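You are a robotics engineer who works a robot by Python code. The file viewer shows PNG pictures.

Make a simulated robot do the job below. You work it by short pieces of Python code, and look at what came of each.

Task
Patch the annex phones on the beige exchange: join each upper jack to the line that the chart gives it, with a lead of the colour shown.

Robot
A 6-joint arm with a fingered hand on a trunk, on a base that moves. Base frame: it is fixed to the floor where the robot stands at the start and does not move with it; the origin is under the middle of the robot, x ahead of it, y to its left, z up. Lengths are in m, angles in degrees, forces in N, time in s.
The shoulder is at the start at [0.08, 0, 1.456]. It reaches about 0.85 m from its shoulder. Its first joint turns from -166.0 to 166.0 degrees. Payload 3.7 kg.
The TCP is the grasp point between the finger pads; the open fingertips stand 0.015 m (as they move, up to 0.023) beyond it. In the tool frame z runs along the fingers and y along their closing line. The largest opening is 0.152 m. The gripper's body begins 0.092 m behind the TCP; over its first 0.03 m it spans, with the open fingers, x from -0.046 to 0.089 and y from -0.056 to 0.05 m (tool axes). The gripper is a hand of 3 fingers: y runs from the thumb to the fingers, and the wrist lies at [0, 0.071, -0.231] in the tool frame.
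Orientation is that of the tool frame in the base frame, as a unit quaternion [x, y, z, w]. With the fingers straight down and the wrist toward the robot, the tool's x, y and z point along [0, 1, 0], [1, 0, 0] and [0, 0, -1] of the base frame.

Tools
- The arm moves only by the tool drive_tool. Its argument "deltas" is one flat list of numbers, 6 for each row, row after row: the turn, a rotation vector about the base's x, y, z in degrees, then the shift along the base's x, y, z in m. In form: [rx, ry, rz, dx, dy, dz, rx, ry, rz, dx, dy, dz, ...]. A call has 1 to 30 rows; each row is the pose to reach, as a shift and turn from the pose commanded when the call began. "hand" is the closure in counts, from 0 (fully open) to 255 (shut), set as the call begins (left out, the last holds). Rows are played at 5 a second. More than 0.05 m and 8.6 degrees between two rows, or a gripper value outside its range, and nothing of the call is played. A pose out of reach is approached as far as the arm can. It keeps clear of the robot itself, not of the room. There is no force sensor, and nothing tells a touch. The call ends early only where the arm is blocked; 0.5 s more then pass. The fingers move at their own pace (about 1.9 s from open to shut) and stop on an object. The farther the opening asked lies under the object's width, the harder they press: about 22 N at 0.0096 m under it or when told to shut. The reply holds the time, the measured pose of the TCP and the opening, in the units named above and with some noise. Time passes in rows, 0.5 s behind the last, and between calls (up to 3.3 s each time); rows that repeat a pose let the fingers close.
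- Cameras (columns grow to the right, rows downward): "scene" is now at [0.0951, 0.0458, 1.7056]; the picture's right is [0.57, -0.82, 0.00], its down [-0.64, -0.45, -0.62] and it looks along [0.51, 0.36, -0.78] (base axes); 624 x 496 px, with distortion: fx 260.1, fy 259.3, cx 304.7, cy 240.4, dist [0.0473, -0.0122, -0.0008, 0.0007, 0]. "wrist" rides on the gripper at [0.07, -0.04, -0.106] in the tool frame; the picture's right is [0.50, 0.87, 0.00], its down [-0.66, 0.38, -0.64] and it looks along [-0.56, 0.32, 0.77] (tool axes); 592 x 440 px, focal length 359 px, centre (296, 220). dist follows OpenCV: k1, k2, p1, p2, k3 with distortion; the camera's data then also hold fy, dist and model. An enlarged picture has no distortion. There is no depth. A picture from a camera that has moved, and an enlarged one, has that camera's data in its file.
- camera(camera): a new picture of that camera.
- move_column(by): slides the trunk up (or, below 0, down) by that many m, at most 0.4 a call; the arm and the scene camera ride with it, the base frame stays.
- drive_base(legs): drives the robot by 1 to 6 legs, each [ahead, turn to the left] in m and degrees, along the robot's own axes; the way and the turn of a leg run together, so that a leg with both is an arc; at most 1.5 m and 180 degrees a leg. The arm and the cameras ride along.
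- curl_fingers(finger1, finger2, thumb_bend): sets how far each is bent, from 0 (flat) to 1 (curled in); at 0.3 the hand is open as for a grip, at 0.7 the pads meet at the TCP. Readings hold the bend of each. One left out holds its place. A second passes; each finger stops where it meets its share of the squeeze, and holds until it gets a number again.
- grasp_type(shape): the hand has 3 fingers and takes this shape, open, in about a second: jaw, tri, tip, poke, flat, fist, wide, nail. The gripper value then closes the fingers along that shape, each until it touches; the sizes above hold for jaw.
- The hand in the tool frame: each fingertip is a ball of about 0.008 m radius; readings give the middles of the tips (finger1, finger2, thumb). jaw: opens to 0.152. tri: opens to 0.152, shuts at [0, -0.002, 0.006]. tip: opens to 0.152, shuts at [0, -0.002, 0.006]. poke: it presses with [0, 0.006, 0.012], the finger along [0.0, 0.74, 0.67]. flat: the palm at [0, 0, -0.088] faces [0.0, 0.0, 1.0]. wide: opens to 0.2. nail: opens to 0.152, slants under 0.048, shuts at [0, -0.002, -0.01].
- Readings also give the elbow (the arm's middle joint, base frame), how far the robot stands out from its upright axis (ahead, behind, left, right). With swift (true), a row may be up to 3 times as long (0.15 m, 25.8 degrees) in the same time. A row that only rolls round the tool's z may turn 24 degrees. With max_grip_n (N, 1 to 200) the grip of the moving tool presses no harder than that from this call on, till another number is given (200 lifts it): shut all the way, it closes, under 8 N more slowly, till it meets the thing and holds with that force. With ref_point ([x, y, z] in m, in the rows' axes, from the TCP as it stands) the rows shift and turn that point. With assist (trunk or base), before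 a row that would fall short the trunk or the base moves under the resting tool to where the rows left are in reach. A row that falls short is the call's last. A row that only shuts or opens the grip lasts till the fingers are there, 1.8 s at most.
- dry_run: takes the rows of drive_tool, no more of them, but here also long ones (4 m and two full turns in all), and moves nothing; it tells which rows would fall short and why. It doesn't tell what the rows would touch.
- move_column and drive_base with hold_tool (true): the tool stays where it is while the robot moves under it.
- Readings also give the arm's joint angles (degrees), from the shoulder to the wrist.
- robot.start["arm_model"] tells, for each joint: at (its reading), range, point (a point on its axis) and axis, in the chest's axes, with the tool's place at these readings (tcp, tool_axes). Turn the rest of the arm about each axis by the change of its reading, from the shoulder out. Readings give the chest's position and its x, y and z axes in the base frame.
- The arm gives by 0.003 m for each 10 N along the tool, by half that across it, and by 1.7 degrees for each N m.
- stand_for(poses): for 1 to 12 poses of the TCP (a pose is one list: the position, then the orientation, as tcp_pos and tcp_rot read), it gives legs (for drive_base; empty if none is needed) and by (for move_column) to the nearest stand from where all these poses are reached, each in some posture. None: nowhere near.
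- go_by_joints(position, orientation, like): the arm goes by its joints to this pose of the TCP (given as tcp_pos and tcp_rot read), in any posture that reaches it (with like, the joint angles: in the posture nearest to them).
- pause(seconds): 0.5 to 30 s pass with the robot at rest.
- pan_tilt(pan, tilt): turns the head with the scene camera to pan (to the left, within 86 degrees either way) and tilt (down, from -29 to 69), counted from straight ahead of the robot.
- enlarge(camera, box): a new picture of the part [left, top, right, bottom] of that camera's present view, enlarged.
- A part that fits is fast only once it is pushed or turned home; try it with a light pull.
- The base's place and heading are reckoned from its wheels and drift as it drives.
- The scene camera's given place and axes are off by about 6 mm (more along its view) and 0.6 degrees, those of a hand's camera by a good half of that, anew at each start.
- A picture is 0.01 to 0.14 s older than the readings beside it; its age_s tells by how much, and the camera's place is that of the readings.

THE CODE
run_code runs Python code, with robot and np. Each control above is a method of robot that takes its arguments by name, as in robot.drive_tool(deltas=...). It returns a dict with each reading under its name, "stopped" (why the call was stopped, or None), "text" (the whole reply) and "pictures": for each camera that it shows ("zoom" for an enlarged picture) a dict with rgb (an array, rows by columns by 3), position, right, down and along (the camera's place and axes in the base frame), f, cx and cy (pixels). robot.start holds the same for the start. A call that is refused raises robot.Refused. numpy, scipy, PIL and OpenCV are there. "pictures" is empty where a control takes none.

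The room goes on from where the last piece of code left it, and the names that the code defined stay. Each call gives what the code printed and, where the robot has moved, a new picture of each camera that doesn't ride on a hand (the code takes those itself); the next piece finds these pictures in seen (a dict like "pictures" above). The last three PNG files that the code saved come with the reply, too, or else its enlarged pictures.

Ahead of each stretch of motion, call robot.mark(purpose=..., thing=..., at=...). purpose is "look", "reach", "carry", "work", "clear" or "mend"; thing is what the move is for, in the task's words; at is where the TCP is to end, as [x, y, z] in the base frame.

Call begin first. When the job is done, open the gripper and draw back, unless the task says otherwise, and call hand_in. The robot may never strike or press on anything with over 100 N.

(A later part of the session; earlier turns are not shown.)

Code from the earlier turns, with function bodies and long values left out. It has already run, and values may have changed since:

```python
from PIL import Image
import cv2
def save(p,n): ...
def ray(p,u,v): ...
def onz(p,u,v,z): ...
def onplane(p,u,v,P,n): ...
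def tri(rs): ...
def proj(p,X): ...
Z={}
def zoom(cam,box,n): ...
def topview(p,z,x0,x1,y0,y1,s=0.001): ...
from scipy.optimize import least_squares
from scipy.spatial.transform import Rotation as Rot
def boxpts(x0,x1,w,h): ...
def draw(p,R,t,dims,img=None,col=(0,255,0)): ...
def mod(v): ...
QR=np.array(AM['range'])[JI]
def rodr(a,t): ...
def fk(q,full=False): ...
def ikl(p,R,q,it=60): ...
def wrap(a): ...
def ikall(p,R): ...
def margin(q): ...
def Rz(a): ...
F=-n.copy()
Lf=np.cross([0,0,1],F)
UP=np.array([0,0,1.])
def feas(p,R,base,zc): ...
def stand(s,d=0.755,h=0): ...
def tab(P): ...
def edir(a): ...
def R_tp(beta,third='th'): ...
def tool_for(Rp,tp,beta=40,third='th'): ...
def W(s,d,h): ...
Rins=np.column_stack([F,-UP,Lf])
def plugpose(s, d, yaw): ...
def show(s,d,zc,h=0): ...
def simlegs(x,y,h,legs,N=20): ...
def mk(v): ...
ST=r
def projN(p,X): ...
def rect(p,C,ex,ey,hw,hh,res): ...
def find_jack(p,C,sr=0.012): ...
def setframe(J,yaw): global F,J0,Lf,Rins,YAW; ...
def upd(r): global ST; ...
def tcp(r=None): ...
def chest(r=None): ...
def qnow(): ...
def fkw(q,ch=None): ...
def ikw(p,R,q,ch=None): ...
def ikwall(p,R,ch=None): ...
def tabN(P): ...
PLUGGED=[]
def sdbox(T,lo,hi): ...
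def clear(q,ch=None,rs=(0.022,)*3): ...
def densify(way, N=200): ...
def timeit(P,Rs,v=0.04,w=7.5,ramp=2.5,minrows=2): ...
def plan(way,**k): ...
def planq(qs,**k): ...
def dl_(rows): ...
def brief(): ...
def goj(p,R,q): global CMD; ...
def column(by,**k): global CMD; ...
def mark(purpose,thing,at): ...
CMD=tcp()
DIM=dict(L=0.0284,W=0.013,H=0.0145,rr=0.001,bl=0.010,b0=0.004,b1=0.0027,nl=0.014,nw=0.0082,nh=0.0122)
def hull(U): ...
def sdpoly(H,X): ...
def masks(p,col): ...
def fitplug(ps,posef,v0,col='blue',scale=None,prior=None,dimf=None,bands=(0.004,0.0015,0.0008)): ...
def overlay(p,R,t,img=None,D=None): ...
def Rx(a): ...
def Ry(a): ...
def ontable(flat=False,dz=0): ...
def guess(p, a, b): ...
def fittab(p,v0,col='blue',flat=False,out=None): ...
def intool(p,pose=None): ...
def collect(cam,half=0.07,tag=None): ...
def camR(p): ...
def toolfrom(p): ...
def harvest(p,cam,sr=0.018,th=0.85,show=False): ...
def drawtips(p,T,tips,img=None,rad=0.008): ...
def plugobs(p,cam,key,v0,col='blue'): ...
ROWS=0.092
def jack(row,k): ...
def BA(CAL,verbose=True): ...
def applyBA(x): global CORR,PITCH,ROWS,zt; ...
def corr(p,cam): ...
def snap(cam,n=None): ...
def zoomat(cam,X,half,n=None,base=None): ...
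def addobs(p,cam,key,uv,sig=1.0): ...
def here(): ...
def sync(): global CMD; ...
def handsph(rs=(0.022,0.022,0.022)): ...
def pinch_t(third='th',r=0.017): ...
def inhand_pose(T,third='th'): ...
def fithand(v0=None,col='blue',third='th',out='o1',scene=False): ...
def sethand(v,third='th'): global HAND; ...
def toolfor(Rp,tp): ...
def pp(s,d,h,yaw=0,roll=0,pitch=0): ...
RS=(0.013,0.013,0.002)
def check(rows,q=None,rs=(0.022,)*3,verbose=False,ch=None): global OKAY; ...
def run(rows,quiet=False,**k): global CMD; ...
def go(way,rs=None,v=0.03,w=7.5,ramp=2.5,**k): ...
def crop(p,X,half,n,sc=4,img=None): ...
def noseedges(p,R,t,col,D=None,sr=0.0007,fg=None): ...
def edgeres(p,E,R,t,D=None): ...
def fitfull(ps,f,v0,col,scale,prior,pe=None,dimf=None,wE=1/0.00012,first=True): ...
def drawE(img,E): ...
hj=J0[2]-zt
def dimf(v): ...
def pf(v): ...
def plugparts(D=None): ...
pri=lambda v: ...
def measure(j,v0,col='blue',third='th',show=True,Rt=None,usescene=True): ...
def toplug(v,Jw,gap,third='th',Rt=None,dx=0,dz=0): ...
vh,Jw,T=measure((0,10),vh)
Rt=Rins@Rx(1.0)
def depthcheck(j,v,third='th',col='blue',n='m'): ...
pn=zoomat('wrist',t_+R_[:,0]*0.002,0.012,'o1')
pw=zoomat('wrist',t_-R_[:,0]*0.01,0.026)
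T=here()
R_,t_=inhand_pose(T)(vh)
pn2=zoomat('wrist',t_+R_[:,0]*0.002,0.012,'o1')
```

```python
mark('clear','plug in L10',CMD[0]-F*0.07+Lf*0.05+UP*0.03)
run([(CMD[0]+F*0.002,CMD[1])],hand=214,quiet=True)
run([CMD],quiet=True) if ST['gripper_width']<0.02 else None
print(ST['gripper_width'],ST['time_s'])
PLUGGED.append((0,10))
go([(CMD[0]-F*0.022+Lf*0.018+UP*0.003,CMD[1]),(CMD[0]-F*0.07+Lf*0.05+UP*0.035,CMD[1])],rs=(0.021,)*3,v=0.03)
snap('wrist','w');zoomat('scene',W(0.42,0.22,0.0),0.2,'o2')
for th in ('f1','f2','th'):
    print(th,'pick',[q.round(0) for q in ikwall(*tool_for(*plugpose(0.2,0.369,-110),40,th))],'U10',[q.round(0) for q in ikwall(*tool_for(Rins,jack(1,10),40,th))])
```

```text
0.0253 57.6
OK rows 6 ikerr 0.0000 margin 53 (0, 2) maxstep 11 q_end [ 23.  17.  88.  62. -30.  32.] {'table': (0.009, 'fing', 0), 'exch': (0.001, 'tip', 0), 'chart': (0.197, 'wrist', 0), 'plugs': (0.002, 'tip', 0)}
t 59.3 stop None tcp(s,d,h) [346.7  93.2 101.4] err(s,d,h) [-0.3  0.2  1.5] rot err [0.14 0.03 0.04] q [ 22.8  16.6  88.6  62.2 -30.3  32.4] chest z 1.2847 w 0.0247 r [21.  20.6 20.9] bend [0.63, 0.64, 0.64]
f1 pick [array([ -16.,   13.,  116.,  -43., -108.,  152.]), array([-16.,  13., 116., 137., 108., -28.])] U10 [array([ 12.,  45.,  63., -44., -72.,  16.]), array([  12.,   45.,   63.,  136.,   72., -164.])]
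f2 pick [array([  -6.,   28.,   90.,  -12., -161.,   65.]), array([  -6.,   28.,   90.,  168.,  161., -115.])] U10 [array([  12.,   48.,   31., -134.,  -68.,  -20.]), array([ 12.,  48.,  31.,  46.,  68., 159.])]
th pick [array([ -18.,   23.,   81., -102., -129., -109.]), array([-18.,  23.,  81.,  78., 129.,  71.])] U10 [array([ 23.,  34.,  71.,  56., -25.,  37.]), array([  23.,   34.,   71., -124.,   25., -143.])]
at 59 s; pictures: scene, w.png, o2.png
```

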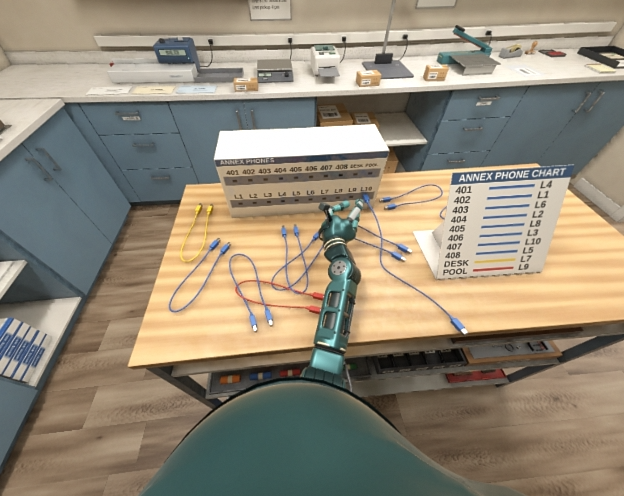

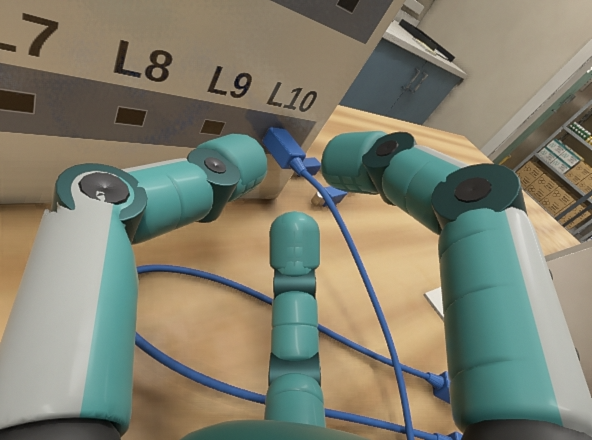

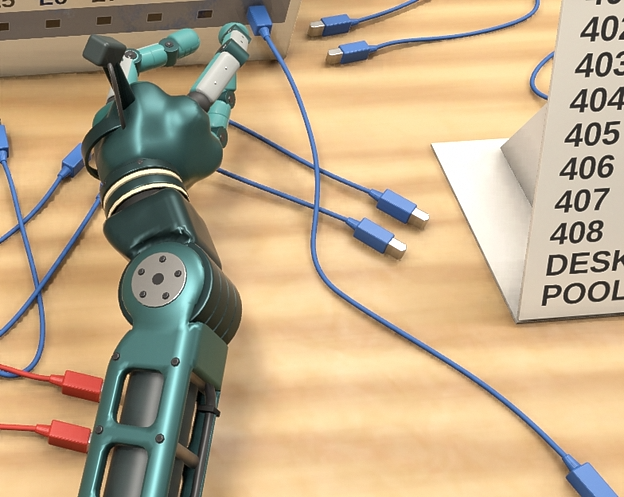

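```python
src=r'''
def softik(pos,Rdes,q,ch=None,mg=10,hand=None):
    t_,R_=hand or HAND;q0=np.array(q,float)
    def res(x):
        p,R,_=fkw(x,ch);return np.r_[(p+R@t_-pos)*300,Rot.from_matrix(R@R_@Rdes.T).as_rotvec(),(x-q0)*0.002]
    lo,hi=QR[:,0]+mg,QR[:,1]-mg
    return least_squares(res,np.clip(q0,lo+0.1,hi-0.1),bounds=(lo,hi)).x
def Rplug(yaw=0,roll=0,pitch=0): return Rz(YAW+yaw)@Ry(pitch)@Rx(-roll)
def softpath(pts,q,ch=None,mg=10,show=True):
    Q=[]
    for s,d,h,*o in pts:
        q=softik(W(s,d,h),Rplug(*o),q,ch,mg);Q.append(q);p,R,ps=fkw(q,ch)
        if show: print((tabN(p+R@HAND[0])*1000).round(0),'q',q.round(0),'dev',round(np.degrees(Rot.from_matrix(R@HAND[1]@Rplug(*o).T).magnitude())),'wrist',tabN(ps[4]).round(2))
    return Q
def chz(z): c,Rc=chest();return np.r_[c[:2],z],Rc
def pregrasp(gp,gR,b=0.04,u=0.015): return gp-gR[:,2]*b+UP*u,gR
'''
exec(src);open('lib5.py','w').write(src)
pR=corr(Z['R'],'scene');vr2=fittab(pR,guess(pR,(471,343),(567,363)),'red')
Rp,tp=ontable()(vr2);gp,gR=tool_for(Rp,tp,40,'f1');sethand(np.zeros(6),'f1')
for z in (1.285,1.33,1.37):
    print(z,[q.round(0) for q in ikwall(gp,gR,chz(z)) if q[4]<0],[q.round(0) for q in ikwall(*pregrasp(gp,gR),chz(z)) if q[4]<0])
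q0=[q for q in ikwall(gp,gR,chz(1.37)) if q[4]<0][0]
Q=softpath([(0.205,0.365,0.05,-108,0),(0.12,0.30,0.21,-85,15,-15),(0.06,0.22,0.39,-55,35,-25),(0.07,0.17,0.56,-35,55,-25),(0.2,0.13,0.57,-15,70,-20),(0.32,0.11,0.55,0,75,-15),(0.32,0.125,0.47,0,80,-10),(0.33,0.2,0.37,0,85,-5),(0.38,0.14,0.24,0,90),(0.413,0.03,0.154,0,90)],q0,chz(1.37))
```

```text
plug centre s,d [201.5 365.3] yaw rel -110.2 edge rms 0.184
1.285 [array([ -16.,   13.,  115.,  -42., -108.,  152.])] [array([ -20.,   20.,  115.,  -46., -114.,  149.])]
1.33 [array([ -16.,   10.,  109.,  -41., -100.,  158.])] [array([ -20.,   16.,  110.,  -43., -108.,  156.])]
1.37 [array([-16.,   8., 103., -40., -94., 164.])] [array([ -20.,   13.,  105.,  -42., -102.,  162.])]
[205. 365.  50.] q [ -18.   10.  109.  -41. -100.  158.] dev 0 wrist [0.02 0.37 0.24]
[120. 300. 210.] q [ -36.   24.  106.  -60. -105.  127.] dev 17 wrist [-0.11  0.38  0.31]
[ 60. 220. 390.] q [ -40.   43.   96.  -70. -105.   89.] dev 20 wrist [-0.17  0.35  0.42]
[ 70. 170. 560.] q [ -35.   61.   90.  -77. -105.   53.] dev 21 wrist [-0.15  0.31  0.54]
[200. 130. 570.] q [ -18.   58.  103.  -67. -105.   19.] dev 15 wrist [-0.01  0.29  0.56]
[320. 110. 550.] q [   2.   54.  113.  -44. -105.   -1.] dev 14 wrist [0.14 0.3  0.55]
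[320. 125. 470.] q [   2.   44.  118.  -46. -105.   -4.] dev 10 wrist [0.14 0.32 0.49]
[330. 200. 370.] q [   4.   24.  133.  -47. -105.   -8.] dev 7 wrist [0.14 0.39 0.4 ]
[380. 140. 240.] q [ 10.  21. 108. -42. -89.   2.] dev 0 wrist [0.19 0.31 0.3 ]
[413.  30. 154.] q [ 13.  36.  63. -45. -65.  21.] dev 1 wrist [0.23 0.21 0.22]
at 59 s; pictures: none, as the robot has not moved
```

```python
mark('reach','red lead for POOL-L9, first plug',gp)
column(1.33-chest()[0][2]);sync()
qp=[q for q in ikwall(*pregrasp(gp,gR)) if q[4]<0][0]
rows=planq([qp],v=0.04);check(rows,verbose=True);assert OKAY
run(rows,hand=211);sync()
def lookplug(v0,col='blue',flat=False,out='o1',half=0.035):
    R_,t_=ontable(flat)(v0);p=zoomat('wrist',t_-R_[:,0]*0.012,half)
    v,e,Es=fitfull([p],ontable(flat),v0,col,[1e-3,1e-3,2],lambda v:np.zeros(1))
    print('plug centre s,d',(tabN([v[0],v[1],0])[:2]*1000).round(1),'yaw rel %.1f'%wrap(v[2]-YAW),'moved',((v-v0)*[1000,1000,1]).round(1),'rms %.3f'%e)
    Image.fromarray(drawE(overlay(p,*ontable(flat)(v)),Es[0])).save(out+'.png');return v
v=lookplug(vr2,'red')
```

```text
t 60.4 stop None tcp(s,d,h) [347.   93.9 146.2] err(s,d,h) [0.  0.8 2. ] rot err [0.14 0.03 0.04] q [ 22.8  16.6  88.9  61.7 -30.4  32.9] chest z 1.329 w 0.0247 r [21.  20.6 20.9] bend [0.63, 0.64, 0.64]
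sync [-1.6  0.   2.2] [0.18 0.01 0.08]
0 [338.  91. 144.] [ 22.  17.  89.  60. -31.  35.] 0.0
1 [318.  86. 136.] [ 21.  17.  90.  56. -34.  39.] 0.0
2 [286.  81. 120.] [ 18.  17.  91.  50. -39.  46.] 0.0
3 [254.  81. 100.] [ 15.  17.  93.  43. -44.  55.] 0.0
4 [228.  88.  79.] [ 12.  16.  94.  35. -50.  64.] 0.0
5 [209. 100.  59.] [  9.  16.  96.  27. -55.  73.] 0.0
6 [197. 117.  42.] [  6.  16.  97.  20. -61.  82.] 0.0
7 [191. 137.  30.] [  3.  16.  99.  12. -67.  90.] 0.0
8 [188. 160.  23.] [ -0.  16. 100.   5. -72.  99.] 0.0
9 [188. 183.  20.] [ -3.  16. 102.  -1. -77. 107.] 0.0
10 [189. 207.  21.] [ -5.  16. 103.  -8. -82. 114.] 0.0
11 [189. 230.  25.] [ -8.  16. 104. -14. -86. 121.] 0.0
12 [189. 253.  31.] [-10.  16. 105. -20. -90. 128.] 0.0
13 [187. 276.  37.] [-12.  16. 107. -25. -94. 134.] 0.0
14 [183. 298.  44.] [-15.  16. 108. -30. -98. 140.] 0.0
15 [178. 318.  51.] [ -17.   16.  109.  -35. -102.  146.] 0.0
16 [173. 337.  57.] [ -18.   16.  110.  -40. -105.  151.] 0.0
17 [168. 349.  61.] [ -20.   16.  110.  -43. -107.  154.] 0.0
18 [167. 353.  62.] [ -20.   16.  110.  -44. -108.  156.] 0.0
OK rows 19 ikerr 0.0000 margin 7 (18, 4) maxstep 9 q_end [ -20.   16.  110.  -44. -108.  156.] {'table': (-0.001, 'tip', 9), 'exch': (0.057, 'tip', 2), 'chart': (0.219, 'fing', 0), 'plugs': (0.084, 'tip', 0)}
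t 64.6 stop None tcp(s,d,h) [167.2 354.   62.9] err(s,d,h) [0.3 1.5 0.7] rot err [-0.08  0.14 -0.03] q [ -19.8   15.9  110.7  -43.6 -108.3  155.2] chest z 1.329 w 0.0264 r [22.2 22.7 22.2] bend [0.63, 0.63, 0.63]
sync [-0.   0.9  1.3] [-0.11  0.18 -0.12]
plug centre s,d [199.3 365.7] yaw rel -110.4 moved [-0.6  2.1 -0.3] rms 0.173
at 65 s; pictures: scene, o1.png
```

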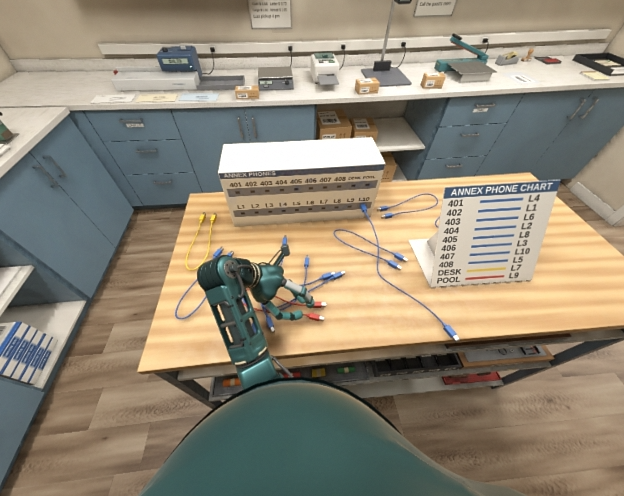

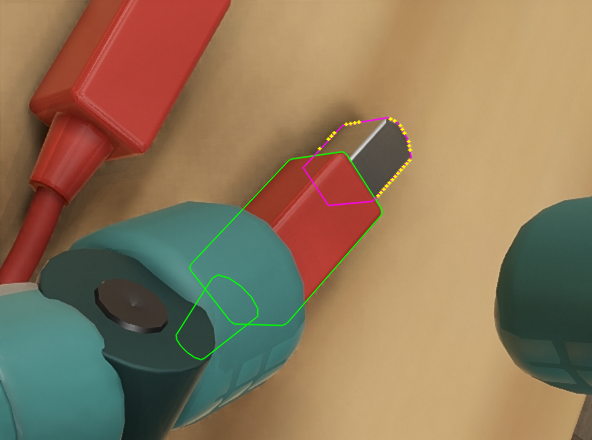

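```python
def check(rows,q=None,rs=(0.022,)*3,verbose=False,ch=None,minc=0.02):
    global OKAY
    q=qnow() if q is None else q;best={};mm=1e9;mj=0;me=0;prev=None;mi=None;C=[]
    for i,(p,R) in enumerate(rows):
        q0=q.copy()
        if prev is not None:
            for t in (1/3,2/3): q,e=ikw(prev[0]+(p-prev[0])*t,Rot.from_rotvec(Rot.from_matrix(R@prev[1].T).as_rotvec()*t).as_matrix()@prev[1],q,ch)
        q,e=ikw(p,R,q,ch);prev=(p,R);me=max(me,e);mj=max(mj,np.abs(q-q0).max())
        if margin(q)<mm: mm=margin(q);mi=(i,int(np.argmin(np.minimum(q-QR[:,0],QR[:,1]-q))))
        c=clear(q,ch,rs);C.append(c)
        for k,v in c.items():
            if k not in best or v[0]<best[k][0]: best[k]=(v[0],v[1],i)
        if verbose: print(i,(tabN(p)*1000).round(0),q.round(0),round(e,4),c['table'])
    c0=clear(ikw(*CMD,qnow(),ch)[0],ch,rs)
    # no row may come nearer than minc, unless the start or the end itself is that near
    bad=[k for k in best if best[k][0]<min(minc,c0[k][0]-0.002,C[-1][k][0]-0.002) or best[k][0]<-0.006]
    OKAY=me<1e-3 and mm>0 and mj<30 and not bad
    print('OK' if OKAY else 'BAD',bad,'rows',len(rows),'ikerr %.4f margin %.0f'%(me,mm),mi,'maxstep %.0f'%mj,'q_end',q.round(0),{k:v for k,v in best.items() if v[0]<0.08})
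    return q
zoomat('scene',W(0.2,0.22,0.0),0.13,'o2');snap('wrist','w');
```

```text
at 65 s; pictures: o2.png, w.png
```

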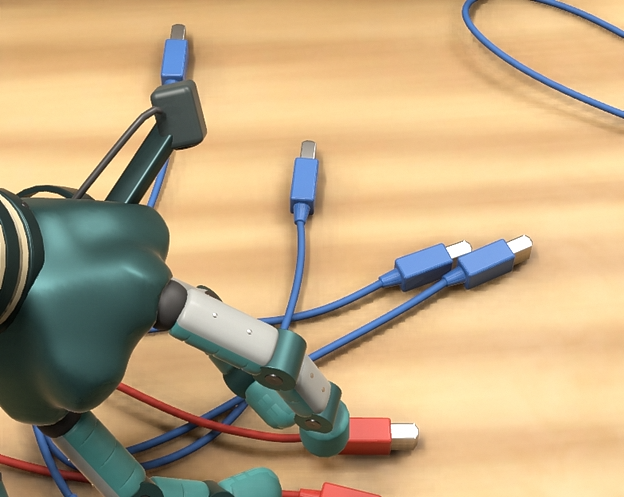

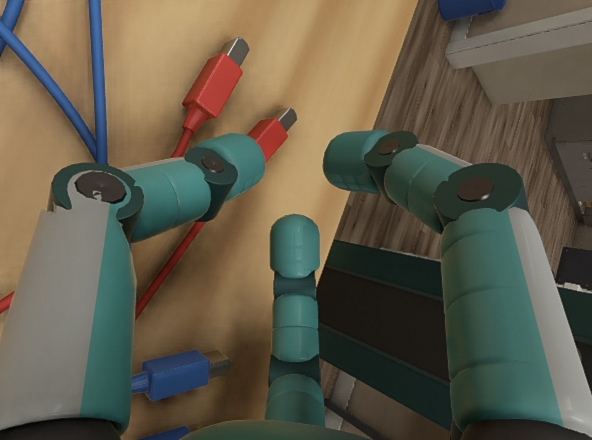

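```python
RO=(0.0215,)*3
def descend(v,third='th',beta=40,col='blue',flat=False,out='o1'):
    Rp,tp=ontable()(v)
    if flat: tp=tp-UP*0.0005
    gp,gR=tool_for(Rp,tp,beta,third)
    go([(gp+UP*0.012-Rp[:,0]*0.006,gR),(gp,gR)],rs=RO,v=0.015,ramp=2)
    v2=lookplug(v,col,flat,out,0.028);T=here();R_,t_=ontable()(v2)
    print('tips in plug frame',[(R_.T@(T[0]+T[1]@x-t_)*1000).round(1).tolist() for x in np.array(ST['fingertips'])])
    return v2
vr2=descend(v,'f1',col='red')
```

```text
OK [] rows 6 ikerr 0.0000 margin 7 (0, 4) maxstep 2 q_end [ -16.   10.  109.  -41. -101.  158.] {'table': (0.0, 'tip', 5)}
t 66.0 stop None tcp(s,d,h) [195.8 363.7  22.4] err(s,d,h) [2.3 0.3 1. ] rot err [-0.08  0.14  0.24] q [ -16.1   10.1  109.2  -40.9 -100.8  157.8] chest z 1.3291 w 0.0261 r [22.2 22.7 21.3] bend [0.63, 0.63, 0.63]
plug centre s,d [198.7 365. ] yaw rel -110.3 moved [0.5 0.7 0.1] rms 0.238
tips in plug frame [[1.2, -0.1, 26.6], [-21.1, -19.1, 1.5], [-21.2, 18.4, 1.5]]
at 66 s; pictures: scene, o1.png
```

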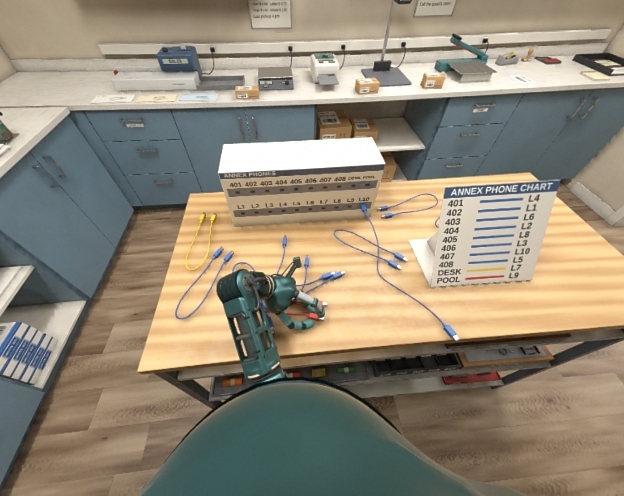

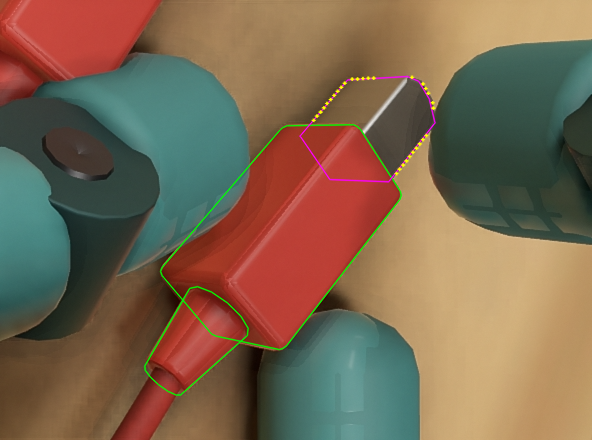

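```python
def grasp(third='th',col='blue',out='o1'):
    global RS
    run([CMD],hand=255);print(ST['fingertips'])
    RS=tuple(np.linalg.norm(np.array(ST['fingertips'])[:,:2],axis=1))
    sethand(np.zeros(6),third)
grasp('f1','red')
mark('carry','red lead, first plug to POOL',tool_for(Rins,jack(1,10),40,'f1')[0])
Q=softpath([(0.208,0.365,0.05,-108,0),(0.13,0.305,0.20,-88,15,-15),(0.06,0.24,0.36,-60,35,-25)],qnow(),mg=7)
rows=planq(Q,v=0.035);check(rows,rs=RS);assert OKAY
run(rows);zoomat('scene',W(0.1,0.27,0.05),0.2,'o2');snap('wrist','w');
```

```text
t 67.1 stop None tcp(s,d,h) [196.  364.6  21.2] err(s,d,h) [ 2.5  1.1 -0.2] rot err [-0.19  0.24  0.31] q [ -16.    10.1  109.2  -40.8 -100.8  157.9] chest z 1.329 w 0.0104 r [ 7.5 17.1 17.4] bend [0.7, 0.66, 0.66]
[[0.0065, 0.0037, 0.0073], [-0.0151, 0.0081, 0.006], [0.0002, -0.0174, 0.0066]]
[208. 365.  50.] q [ -17.   13.  115.  -42. -107.  151.] dev 0 wrist [0.02 0.37 0.24]
[130. 305. 200.] q [ -35.   27.  108.  -64. -108.  124.] dev 17 wrist [-0.1   0.37  0.3 ]
[ 60. 240. 360.] q [ -41.   44.   96.  -74. -108.   89.] dev 20 wrist [-0.18  0.35  0.39]
OK [] rows 14 ikerr 0.0000 margin 7 (9, 4) maxstep 7 q_end [ -41.   44.   96.  -74. -108.   89.] {'table': (0.009, 'tip', 0)}
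t 70.5 stop None tcp(s,d,h) [ 34.6 244.3 355.9] err(s,d,h) [-2.4 -2.5  0. ] rot err [-0.26  0.28  0.34] q [ -40.8   44.7   95.1  -73.3 -107.8   89.4] chest z 1.329 w 0.0105 r [ 0.7 12.5 13.5] bend [0.74, 0.68, 0.66]
at 71 s; pictures: scene, o2.png, w.png
```

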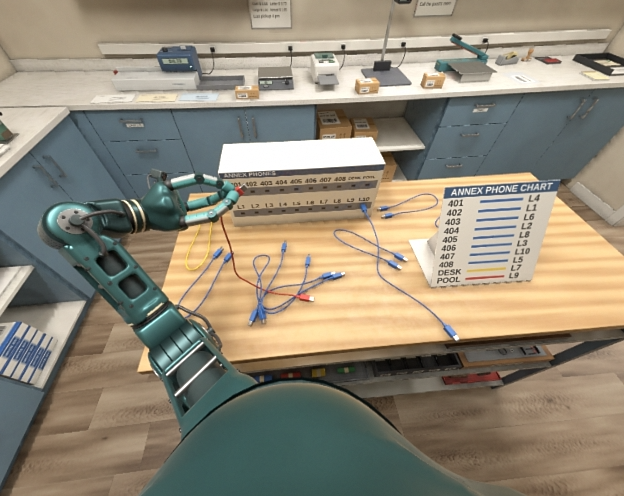

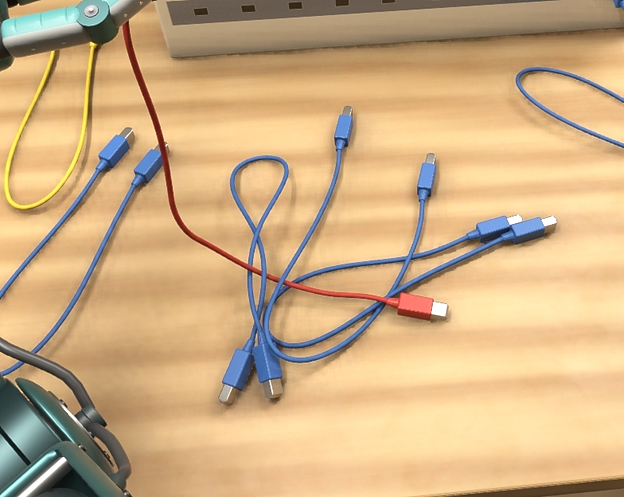

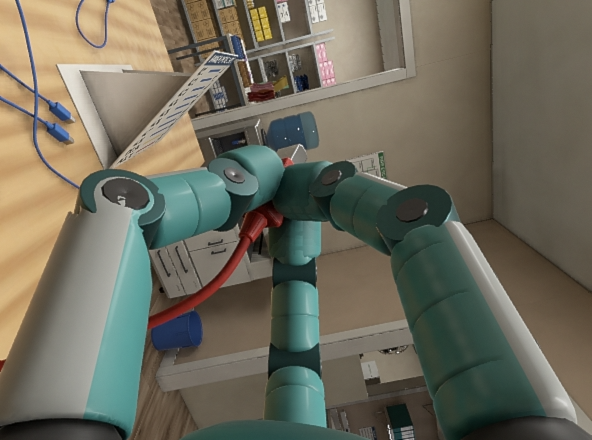

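```python
print(ST['fingertips']);T=here();R_,t_=inhand_pose(T,'f1')(np.zeros(6))
pw=zoomat('wrist',t_-R_[:,0]*0.010,0.026);Image.fromarray(overlay(pw,R_,t_)).save('o1.png')
ps=zoomat('scene',t_-R_[:,0]*0.010,0.03);Image.fromarray(overlay(ps,R_,t_)).save('o2.png')
zoomat('scene',W(0.08,0.3,0.02),0.07,'o3');
```

```text
[[0.0006, -0.0003, 0.0021], [-0.0109, 0.0062, 0.0057], [-0.0007, -0.0135, 0.0047]]
at 71 s; pictures: o1.png, o2.png, o3.png
```

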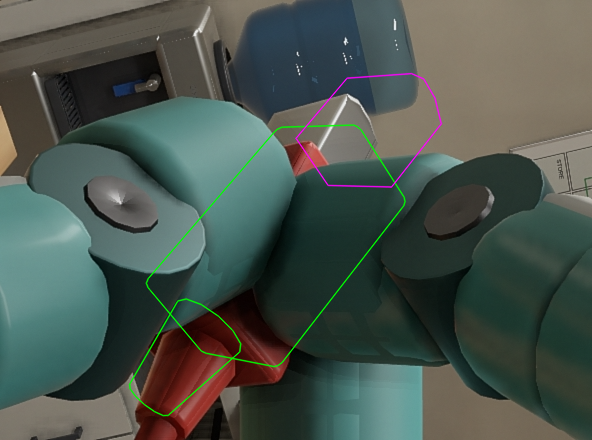

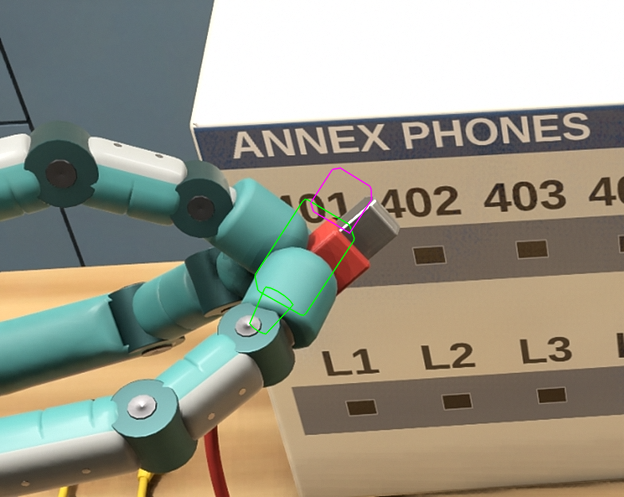

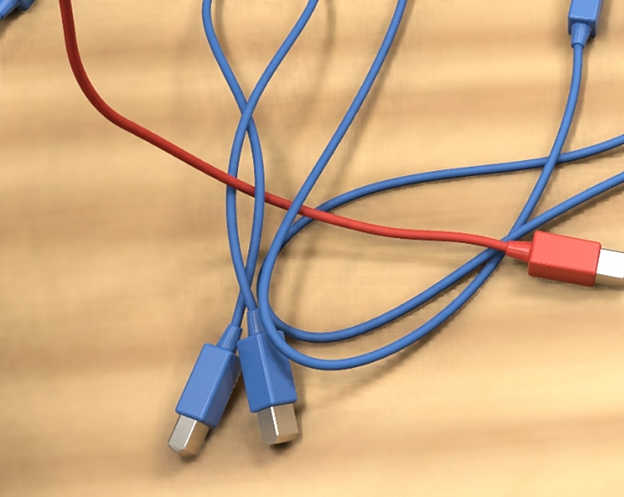

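```python
f=inhand_pose(T,'f1');best=None
for v0 in ([0,0,-0.001,20,0,0],[-0.001,0,-0.002,24,0,0]):
    v,e,Es=fitfull([pw,ps],f,np.array(v0,float),'red',[1e-3]*3+[2]*3,lambda v:np.array([(v[1])/0.0007,v[4]/5,v[5]/5])*2);print((v[:3]*1000).round(1),v[3:].round(1),e)
    if best is None or e<best[1]: best=(v,e,Es)
vh,e,Es=best
Image.fromarray(drawE(overlay(pw,*f(vh)),Es[0])).save('o1.png');Image.fromarray(drawE(overlay(ps,*f(vh)),Es[1])).save('o2.png')
sethand(vh,'f1')
Q=softpath([(0.06,0.18,0.55,-40,55,-15),(0.19,0.13,0.575,-18,70,-12),(0.32,0.11,0.55,0,75,-10),(0.32,0.125,0.47,0,80,-5),(0.33,0.2,0.37,0,85,0),(0.38,0.14,0.24,0,90),(0.413,0.03,0.154,0,90)],qnow(),mg=7)
```

```text
[-1.1 -2.1 -3.8] [11.6  3.  -3.3] 0.3109986358493908
[-1.1 -2.  -3.8] [11.6  3.  -3.3] 0.3081595119367252
[ 60. 180. 550.] q [ -37.   67.   88.  -77. -108.   48.] dev 19 wrist [-0.16  0.32  0.55]
[190. 130. 575.] q [ -19.   65.  102.  -66. -108.   11.] dev 15 wrist [-0.01  0.3   0.57]
[320. 110. 550.] q [   6.   59.  117.  -33. -108.   -7.] dev 16 wrist [0.16 0.33 0.54]
[320. 125. 470.] q [   7.   47.  124.  -34. -108.  -12.] dev 13 wrist [0.17 0.34 0.48]
[330. 200. 370.] q [   9.   28.  140.  -36. -108.  -18.] dev 11 wrist [0.17 0.41 0.39]
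[380. 140. 240.] q [ 17.  21. 118. -27. -90. -11.] dev 1 wrist [0.22 0.35 0.3 ]
[413.  30. 154.] q [ 17.  32.  78. -29. -63.   2.] dev 1 wrist [0.26 0.24 0.22]
at 71 s; pictures: o1.png, o2.png
```

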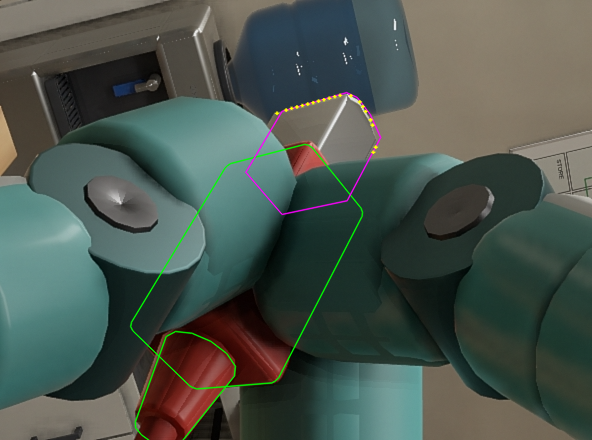

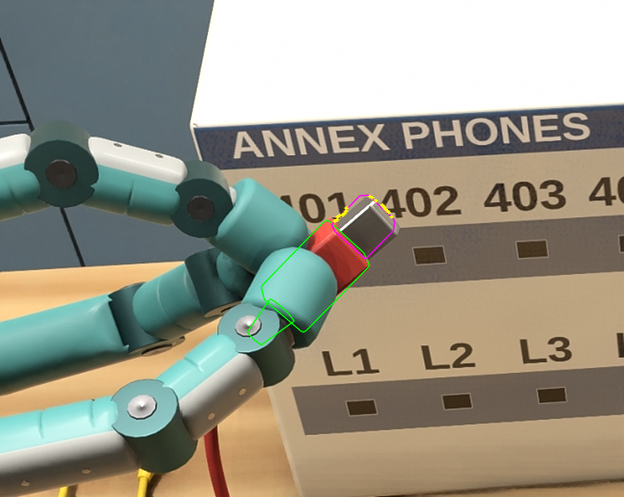

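```python
def fit2(pw,ps,T,third,v0,col,pe=None,sds=0.003):
    f=inhand_pose(T,third);ps=dict(ps);c0=(ps['cx'],ps['cy']);ppm=ps['f']/((T[0]-ps['position'])@ps['along'])
    def g(v): ps['cx']=c0[0]+v[6]*ppm;ps['cy']=c0[1]+v[7]*ppm;return f(v[:6])
    v,e,Es=fitfull([pw,ps],g,np.r_[v0,0,0],col,[1e-3]*3+[2]*3+[1e-3]*2,lambda v:np.array([v[1]/0.0007,v[4]/5,v[5]/5,v[6]/sds,v[7]/sds])*2)
    R_,t_=g(v);print((v[:3]*1000).round(1),v[3:6].round(1),(v[6:]*1000).round(1),round(e,3))
    a=cv2.resize(drawE(overlay(pw,R_,t_),Es[0]),(500,372));b=crop(ps,t_-R_[:,0]*0.008,ppm*0.035,None,250/(ppm*0.035))
    Image.fromarray(np.hstack([a,overlay(b,R_,t_)[:372,:499]])).save('m.png')
    return v[:6]
vh=fit2(pw,ps,T,'f1',[-0.001,0,-0.003,16,0,0],'red')
```

```text
[-3.  -0.1 -0.7] [14.8  1.2 -1.5] [3.9 0.1] 0.249
at 71 s; pictures: m.png
```

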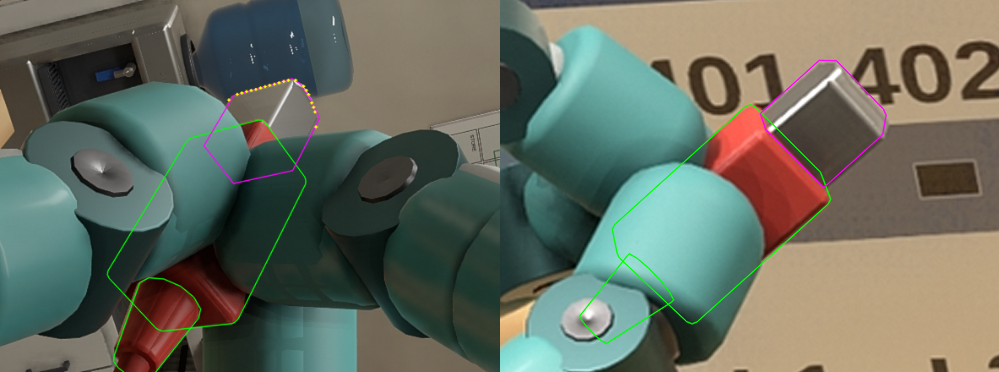

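```python
DIM.update(cw=0.0014);sethand(vh,'f1');RS=(0.002,0.013,0.013)
Q=softpath([(0.05,0.19,0.48,-48,47,-15),(0.08,0.165,0.57,-36,58,-15)],qnow(),mg=7)
rows=planq(Q,v=0.03);check(rows,rs=RS);assert OKAY
run(rows);zoomat('scene',W(0.1,0.27,0.1),0.25,'o2');
```

```text
[ 50. 190. 480.] q [ -39.   59.   91.  -75. -108.   60.] dev 18 wrist [-0.17  0.33  0.49]
[ 80. 165. 570.] q [ -34.   68.   91.  -76. -108.   35.] dev 17 wrist [-0.13  0.32  0.56]
OK [] rows 11 ikerr 0.0000 margin 7 (0, 4) maxstep 7 q_end [ -34.   68.   91.  -76. -108.   35.] {}
t 73.8 stop None tcp(s,d,h) [ 57.4 176.2 564.3] err(s,d,h) [-0.7  0.9 -1.7] rot err [-0.22 -0.34 -0.  ] q [ -34.2   67.3   91.4  -76.5 -107.8   34.8] chest z 1.329 w 0.0106 r [ 0.7 12.5 13.5] bend [0.74, 0.68, 0.66]
at 74 s; pictures: scene, o2.png
```

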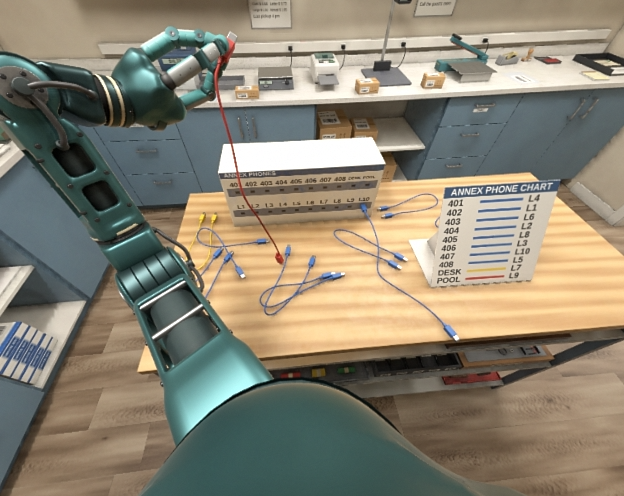

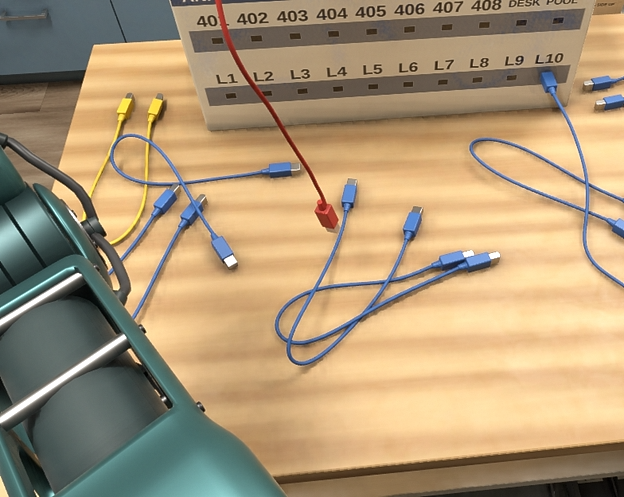

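```python
Q=softpath([(0.19,0.09,0.565,-18,70,-12),(0.295,0.05,0.535,-5,76,-8)],qnow(),mg=7)
rows=planq(Q,v=0.04,ramp=6.5);q=check(rows,rs=RS);assert OKAY
pe,Re=rows[-1]
rows+=[(pe-UP*0.003*i,Re) for i in range(1,18)]
q=check(rows,rs=RS);assert OKAY
run(rows);zoomat('scene',W(0.3,0.15,0.05),0.15,'o2');
```

```text
[190.  90. 565.] q [ -16.   68.   95.  -59. -108.   11.] dev 11 wrist [-0.    0.27  0.57]
[295.  50. 535.] q [   3.   66.   99.  -36. -108.   -5.] dev 8 wrist [0.14 0.26 0.56]
OK [] rows 13 ikerr 0.0000 margin 7 (0, 4) maxstep 6 q_end [   3.   66.   99.  -36. -108.   -5.] {}
OK [] rows 30 ikerr 0.0000 margin 7 (0, 4) maxstep 6 q_end [   3.   58.  103.  -35. -105.   -2.] {}
t 83.6 stop None tcp(s,d,h) [279.3  66.8 480.8] err(s,d,h) [ 0.6 -1.2 -0.9] rot err [ 0.3  -0.06  0.05] q [   2.9   57.8  102.7  -35.1 -104.3   -1.9] chest z 1.329 w 0.0114 r [ 0.9 12.1 13.5] bend [0.74, 0.69, 0.66]
at 84 s; pictures: scene, o2.png
```

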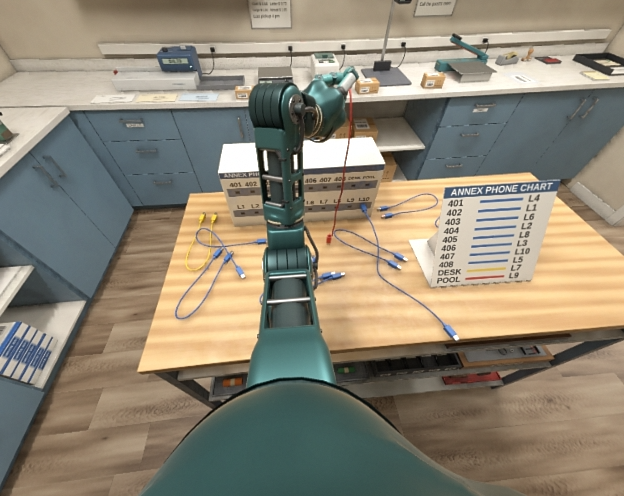

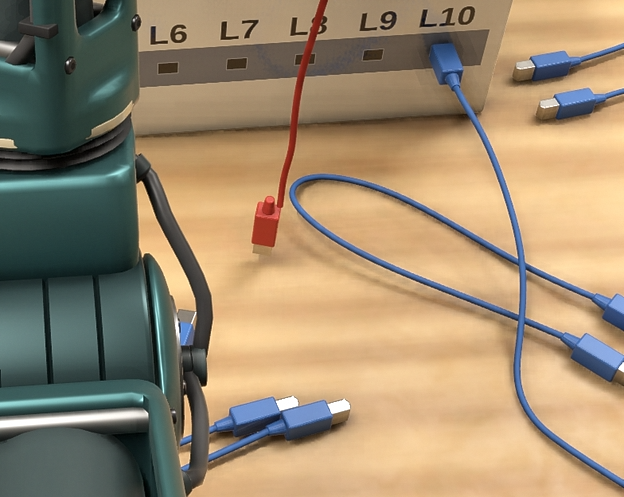

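```python
hU=hj+ROWS
Q=softpath([(0.296,0.06,0.462,-4,78,-6),(0.30,0.125,0.41,-2,82,-3),(0.315,0.19,0.345,0,86,0),(0.375,0.15,0.24,0,90),(0.41,0.07,0.168,0,90),(0.4128,0.026,hU,0,90)],qnow(),mg=6)
rows=planq(Q,v=0.028);check(rows,rs=RS);assert OKAY
run(rows);sync();zoomat('scene',W(0.35,0.2,0.05),0.2,'o2')
vh,Jw,T=measure((1,10),vh,'red','f1')
```

```text
[296.  60. 462.] q [   4.   56.  106.  -34. -109.   -7.] dev 5 wrist [0.15 0.28 0.51]
[300. 125. 410.] q [   5.   42.  125.  -36. -109.  -15.] dev 8 wrist [0.15 0.34 0.44]
[315. 190. 345.] q [   9.   27.  139.  -33. -109.  -21.] dev 6 wrist [0.17 0.41 0.39]
[375. 150. 240.] q [ 18.  20. 121. -25. -90. -16.] dev 1 wrist [0.23 0.36 0.3 ]
[410.  70. 168.] q [ 20.  26.  92. -25. -69.  -8.] dev 1 wrist [0.27 0.28 0.23]
[413.  26. 154.] q [ 19.  32.  78. -28. -61.  -3.] dev 0 wrist [0.27 0.24 0.22]
OK [] rows 21 ikerr 0.0000 margin 6 (6, 4) maxstep 8 q_end [ 19.  32.  78. -28. -61.  -3.] {'table': (0.066, 'cam', 20), 'exch': (0.03, 'tip', 20), 'plugs': (0.051, 'fing', 20)}
t 91.6 stop None tcp(s,d,h) [400.1  46.4 155.1] err(s,d,h) [1.8 0.7 1.2] rot err [ 0.06  0.18 -0.05] q [ 18.9  32.5  77.8 -27.6 -61.6  -3.2] chest z 1.329 w 0.009 r [ 1.8 10.5 11.5] bend [0.75, 0.69, 0.67]
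sync [1.  0.3 0.5] [-0.09  0.27 -0.04]
inhand [-6.7  0.4 10.1] [ 56.    0.6 -10.5] rms 0.36 nE [0, 0] off {'wrist': [-0.2, 0.9], 'scene': [0.1, -0.0]}
tip-jack (right,gap,up) [10.  19.4 -2.2] rot(roll,pitch,yaw) [-8.  40.9  4.2]
at 92 s; pictures: scene, o2.png, m.png
```

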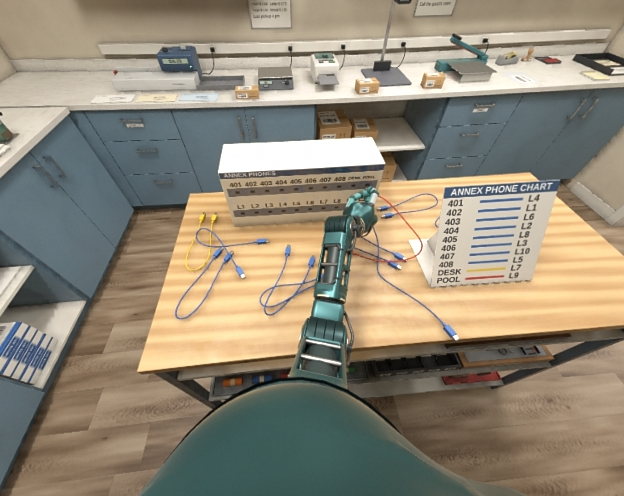

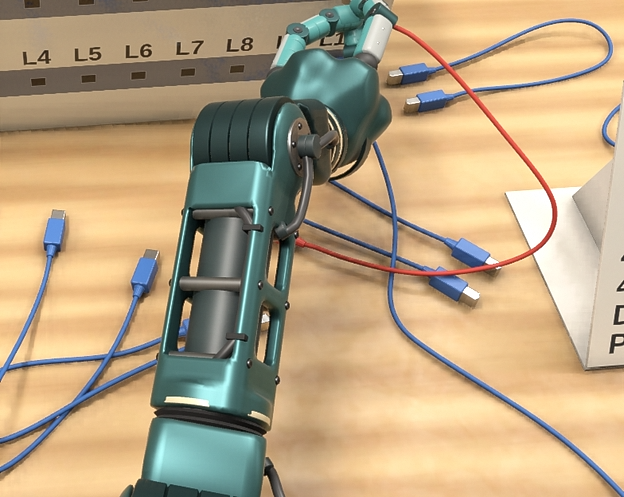

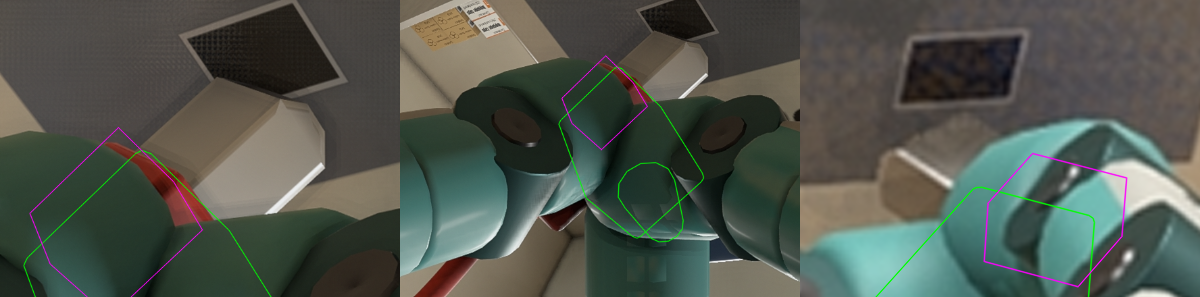

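```python
print(ST['fingertips']);T=here()
pw=zoomat('wrist',T[0]+T[1][:,2]*0.008,0.028,'o1');ps=zoomat('scene',T[0]+F*0.01,0.03);pc=crop(ps,T[0]+F*0.01,70,'o2',4.4)
snap('wrist','w');
```

```text
[[-0.0014, -0.0012, 0.001], [-0.0093, 0.0049, 0.0041], [-0.0003, -0.0115, 0.0045]]
at 92 s; pictures: o1.png, o2.png, w.png
```

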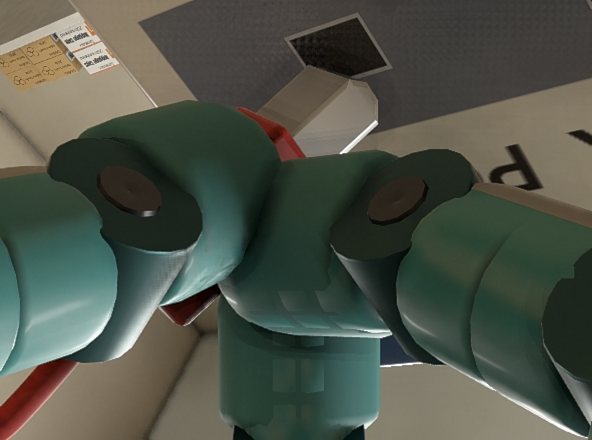

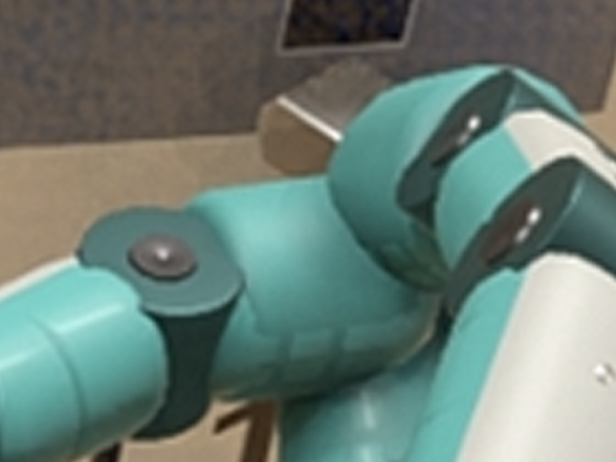

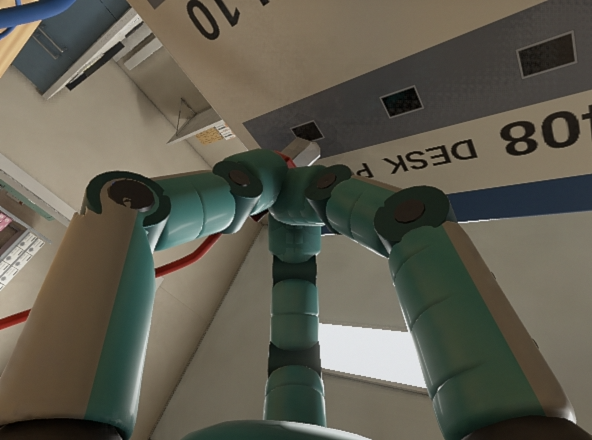

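```python
f=inhand_pose(T,'f1');D=DIM;xx=D['nl']-D['c'];a_,b_=D['nw']/2,D['nh']/2
def ptfit(f,v0,pts,lines=()):
    def res(v):
        R_,t_=f(v);o=[]
        for p,X,uv in pts: o+=list((projN(p,t_+R_@np.array(X))-uv)/(p['f']/((t_-p['position'])@p['along']))*1000*(1 if p['cam']=='wrist' else 0.5))
        for p,X,Y,uv in lines:
            U=projN(p,t_+R_@np.array(X));V=projN(p,t_+R_@np.array(Y));e=(V-U)/np.linalg.norm(V-U);d=np.array(uv)-U
            o.append((d[0]*e[1]-d[1]*e[0])/(p['f']/((t_-p['position'])@p['along']))*1000*(1 if p['cam']=='wrist' else 0.5))
        return np.array(o)
    s=least_squares(res,v0,x_scale=[1e-3]*3+[2]*3);print((s.x[:3]*1000).round(1),s.x[3:].round(1),s.fun.round(2));return s.x
v=ptfit(f,np.zeros(6),[(pw,(xx,a_,b_),(349,80)),(pw,(xx,a_,-b_),(309,65)),(pw,(xx,-a_,b_),(378,120)),(pc,(xx,-a_,b_),(277,100)),(pc,(xx,-a_,-b_),(348,57))],
  [(pw,(0,a_,b_),(xx,a_,b_),(294,135)),(pw,(0,a_,-b_),(xx,a_,-b_),(256,112)),(pw,(0,-a_,b_),(xx,-a_,b_),(340,154)),(pc,(0,-a_,b_),(xx,-a_,b_),(340,137)),(pc,(0,-a_,-b_),(xx,-a_,-b_),(392,79))])
v2,e,Es=fitfull([pw],f,v,'red',[1e-3]*3+[2]*3,lambda x:np.r_[(x[:3]-v[:3])/0.001,(x[3:]-v[3:])/3],pe=[pw,pc],first=False);print((v2[:3]*1000).round(1),v2[3:].round(1),e)
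R_,t_=f(v2);print(((tabN(t_+R_[:,0]*D['nl'])-tabN(jack(1,10)))*1000).round(1),Rot.from_matrix(Rins.T@R_).as_rotvec(degrees=True))
print('tips in plug frame',[(R_.T@(T[0]+T[1]@x-t_)*1000).round(1).tolist() for x in np.array(ST['fingertips'])])
Image.fromarray(drawE(overlay(pw,R_,t_),Es[0])).save('o1.png');Image.fromarray(drawE(overlay(pc,R_,t_),Es[1])).save('o2.png')
```

```text
[-4.7 -0.3 -8.8] [-18.8   3.6   2. ] [-0.05 -0.08 -0.12 -0.22 -0.09  0.17 -0.14 -0.21  0.03 -0.03 -0.27  0.15
  0.36  0.05 -0.16]
[-4.8  1.2 -8.8] [-19.7   1.5  -1.3] 0.31794426676084936
[-9.8 13.1 -0.5] [ -0.3415 -34.671   -0.1525]
tips in plug frame [[-12.7, -1.1, 20.1], [-14.6, -10.2, 15.3], [-14.3, 8.5, 15.1]]
at 92 s; pictures: o1.png, o2.png
```

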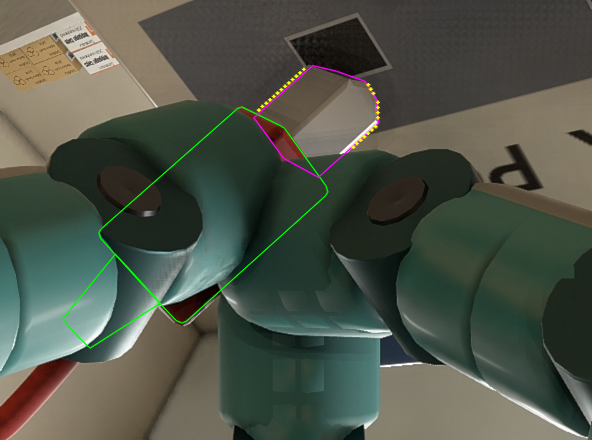

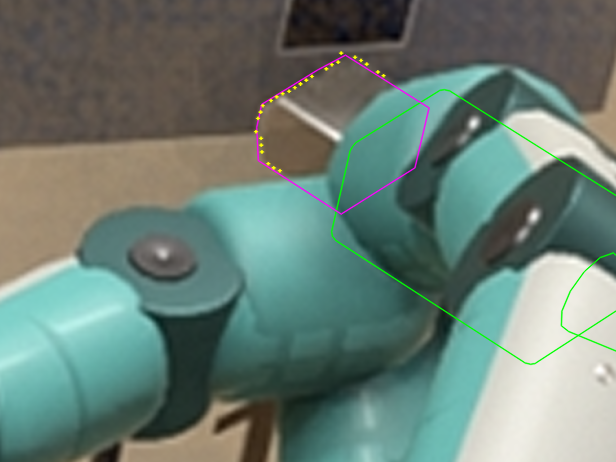

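```python
vh=(v+v2)/2;sethand(vh,'f1')
mark('mend','red plug that crept out of the grip',pp(0.36,0.25,0.008,0,0)[0])
Q=softpath([(0.395,0.09,0.15,28,75),(0.375,0.19,0.10,12,35),(0.362,0.245,0.035,0,3),(0.36,0.25,0.0085,0,0)],qnow(),mg=6)
rows=planq(Q,v=0.025,w=6);check(rows,rs=RS);assert OKAY
run(rows);print(ST['fingertips']);T=here();R_,t_=inhand_pose(T,'f1')(vh)
pw=zoomat('wrist',t_-R_[:,0]*0.010,0.028);Image.fromarray(overlay(pw,R_,t_)).save('o1.png');zoomat('scene',W(0.38,0.22,0.0),0.16,'o2');
```

```text
[395.  90. 150.] q [ 18.  28.  97. -22. -88.  -3.] dev 0 wrist [0.25 0.28 0.26]
[375. 190. 100.] q [  25.   19.  115.    2. -109.   17.] dev 18 wrist [0.28 0.36 0.28]
[362. 245.  35.] q [  41.   13.  113.   37. -109.   37.] dev 23 wrist [0.35 0.42 0.23]
[360. 250.   8.] q [  42.   13.  108.   40. -109.   36.] dev 21 wrist [0.36 0.42 0.21]
OK [] rows 19 ikerr 0.0000 margin 6 (11, 4) maxstep 9 q_end [  42.   13.  108.   40. -109.   36.] {'table': (0.007, 'tip', 18), 'exch': (0.035, 'tip', 0), 'plugs': (0.056, 'fing', 0)}
t 95.9 stop None tcp(s,d,h) [356.9 266.9  29. ] err(s,d,h) [ 1.4 -0.3  3. ] rot err [ 0.04 -0.61 -0.23] q [  42.7   13.3  108.3   40.  -108.8   36.1] chest z 1.3279 w 0.0094 r [ 1.8 11.3 11.5] bend [0.75, 0.69, 0.67]
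[[-0.0014, -0.0012, 0.001], [-0.0099, 0.0055, 0.0049], [-0.0003, -0.0115, 0.0045]]
at 96 s; pictures: scene, o1.png, o2.png
```

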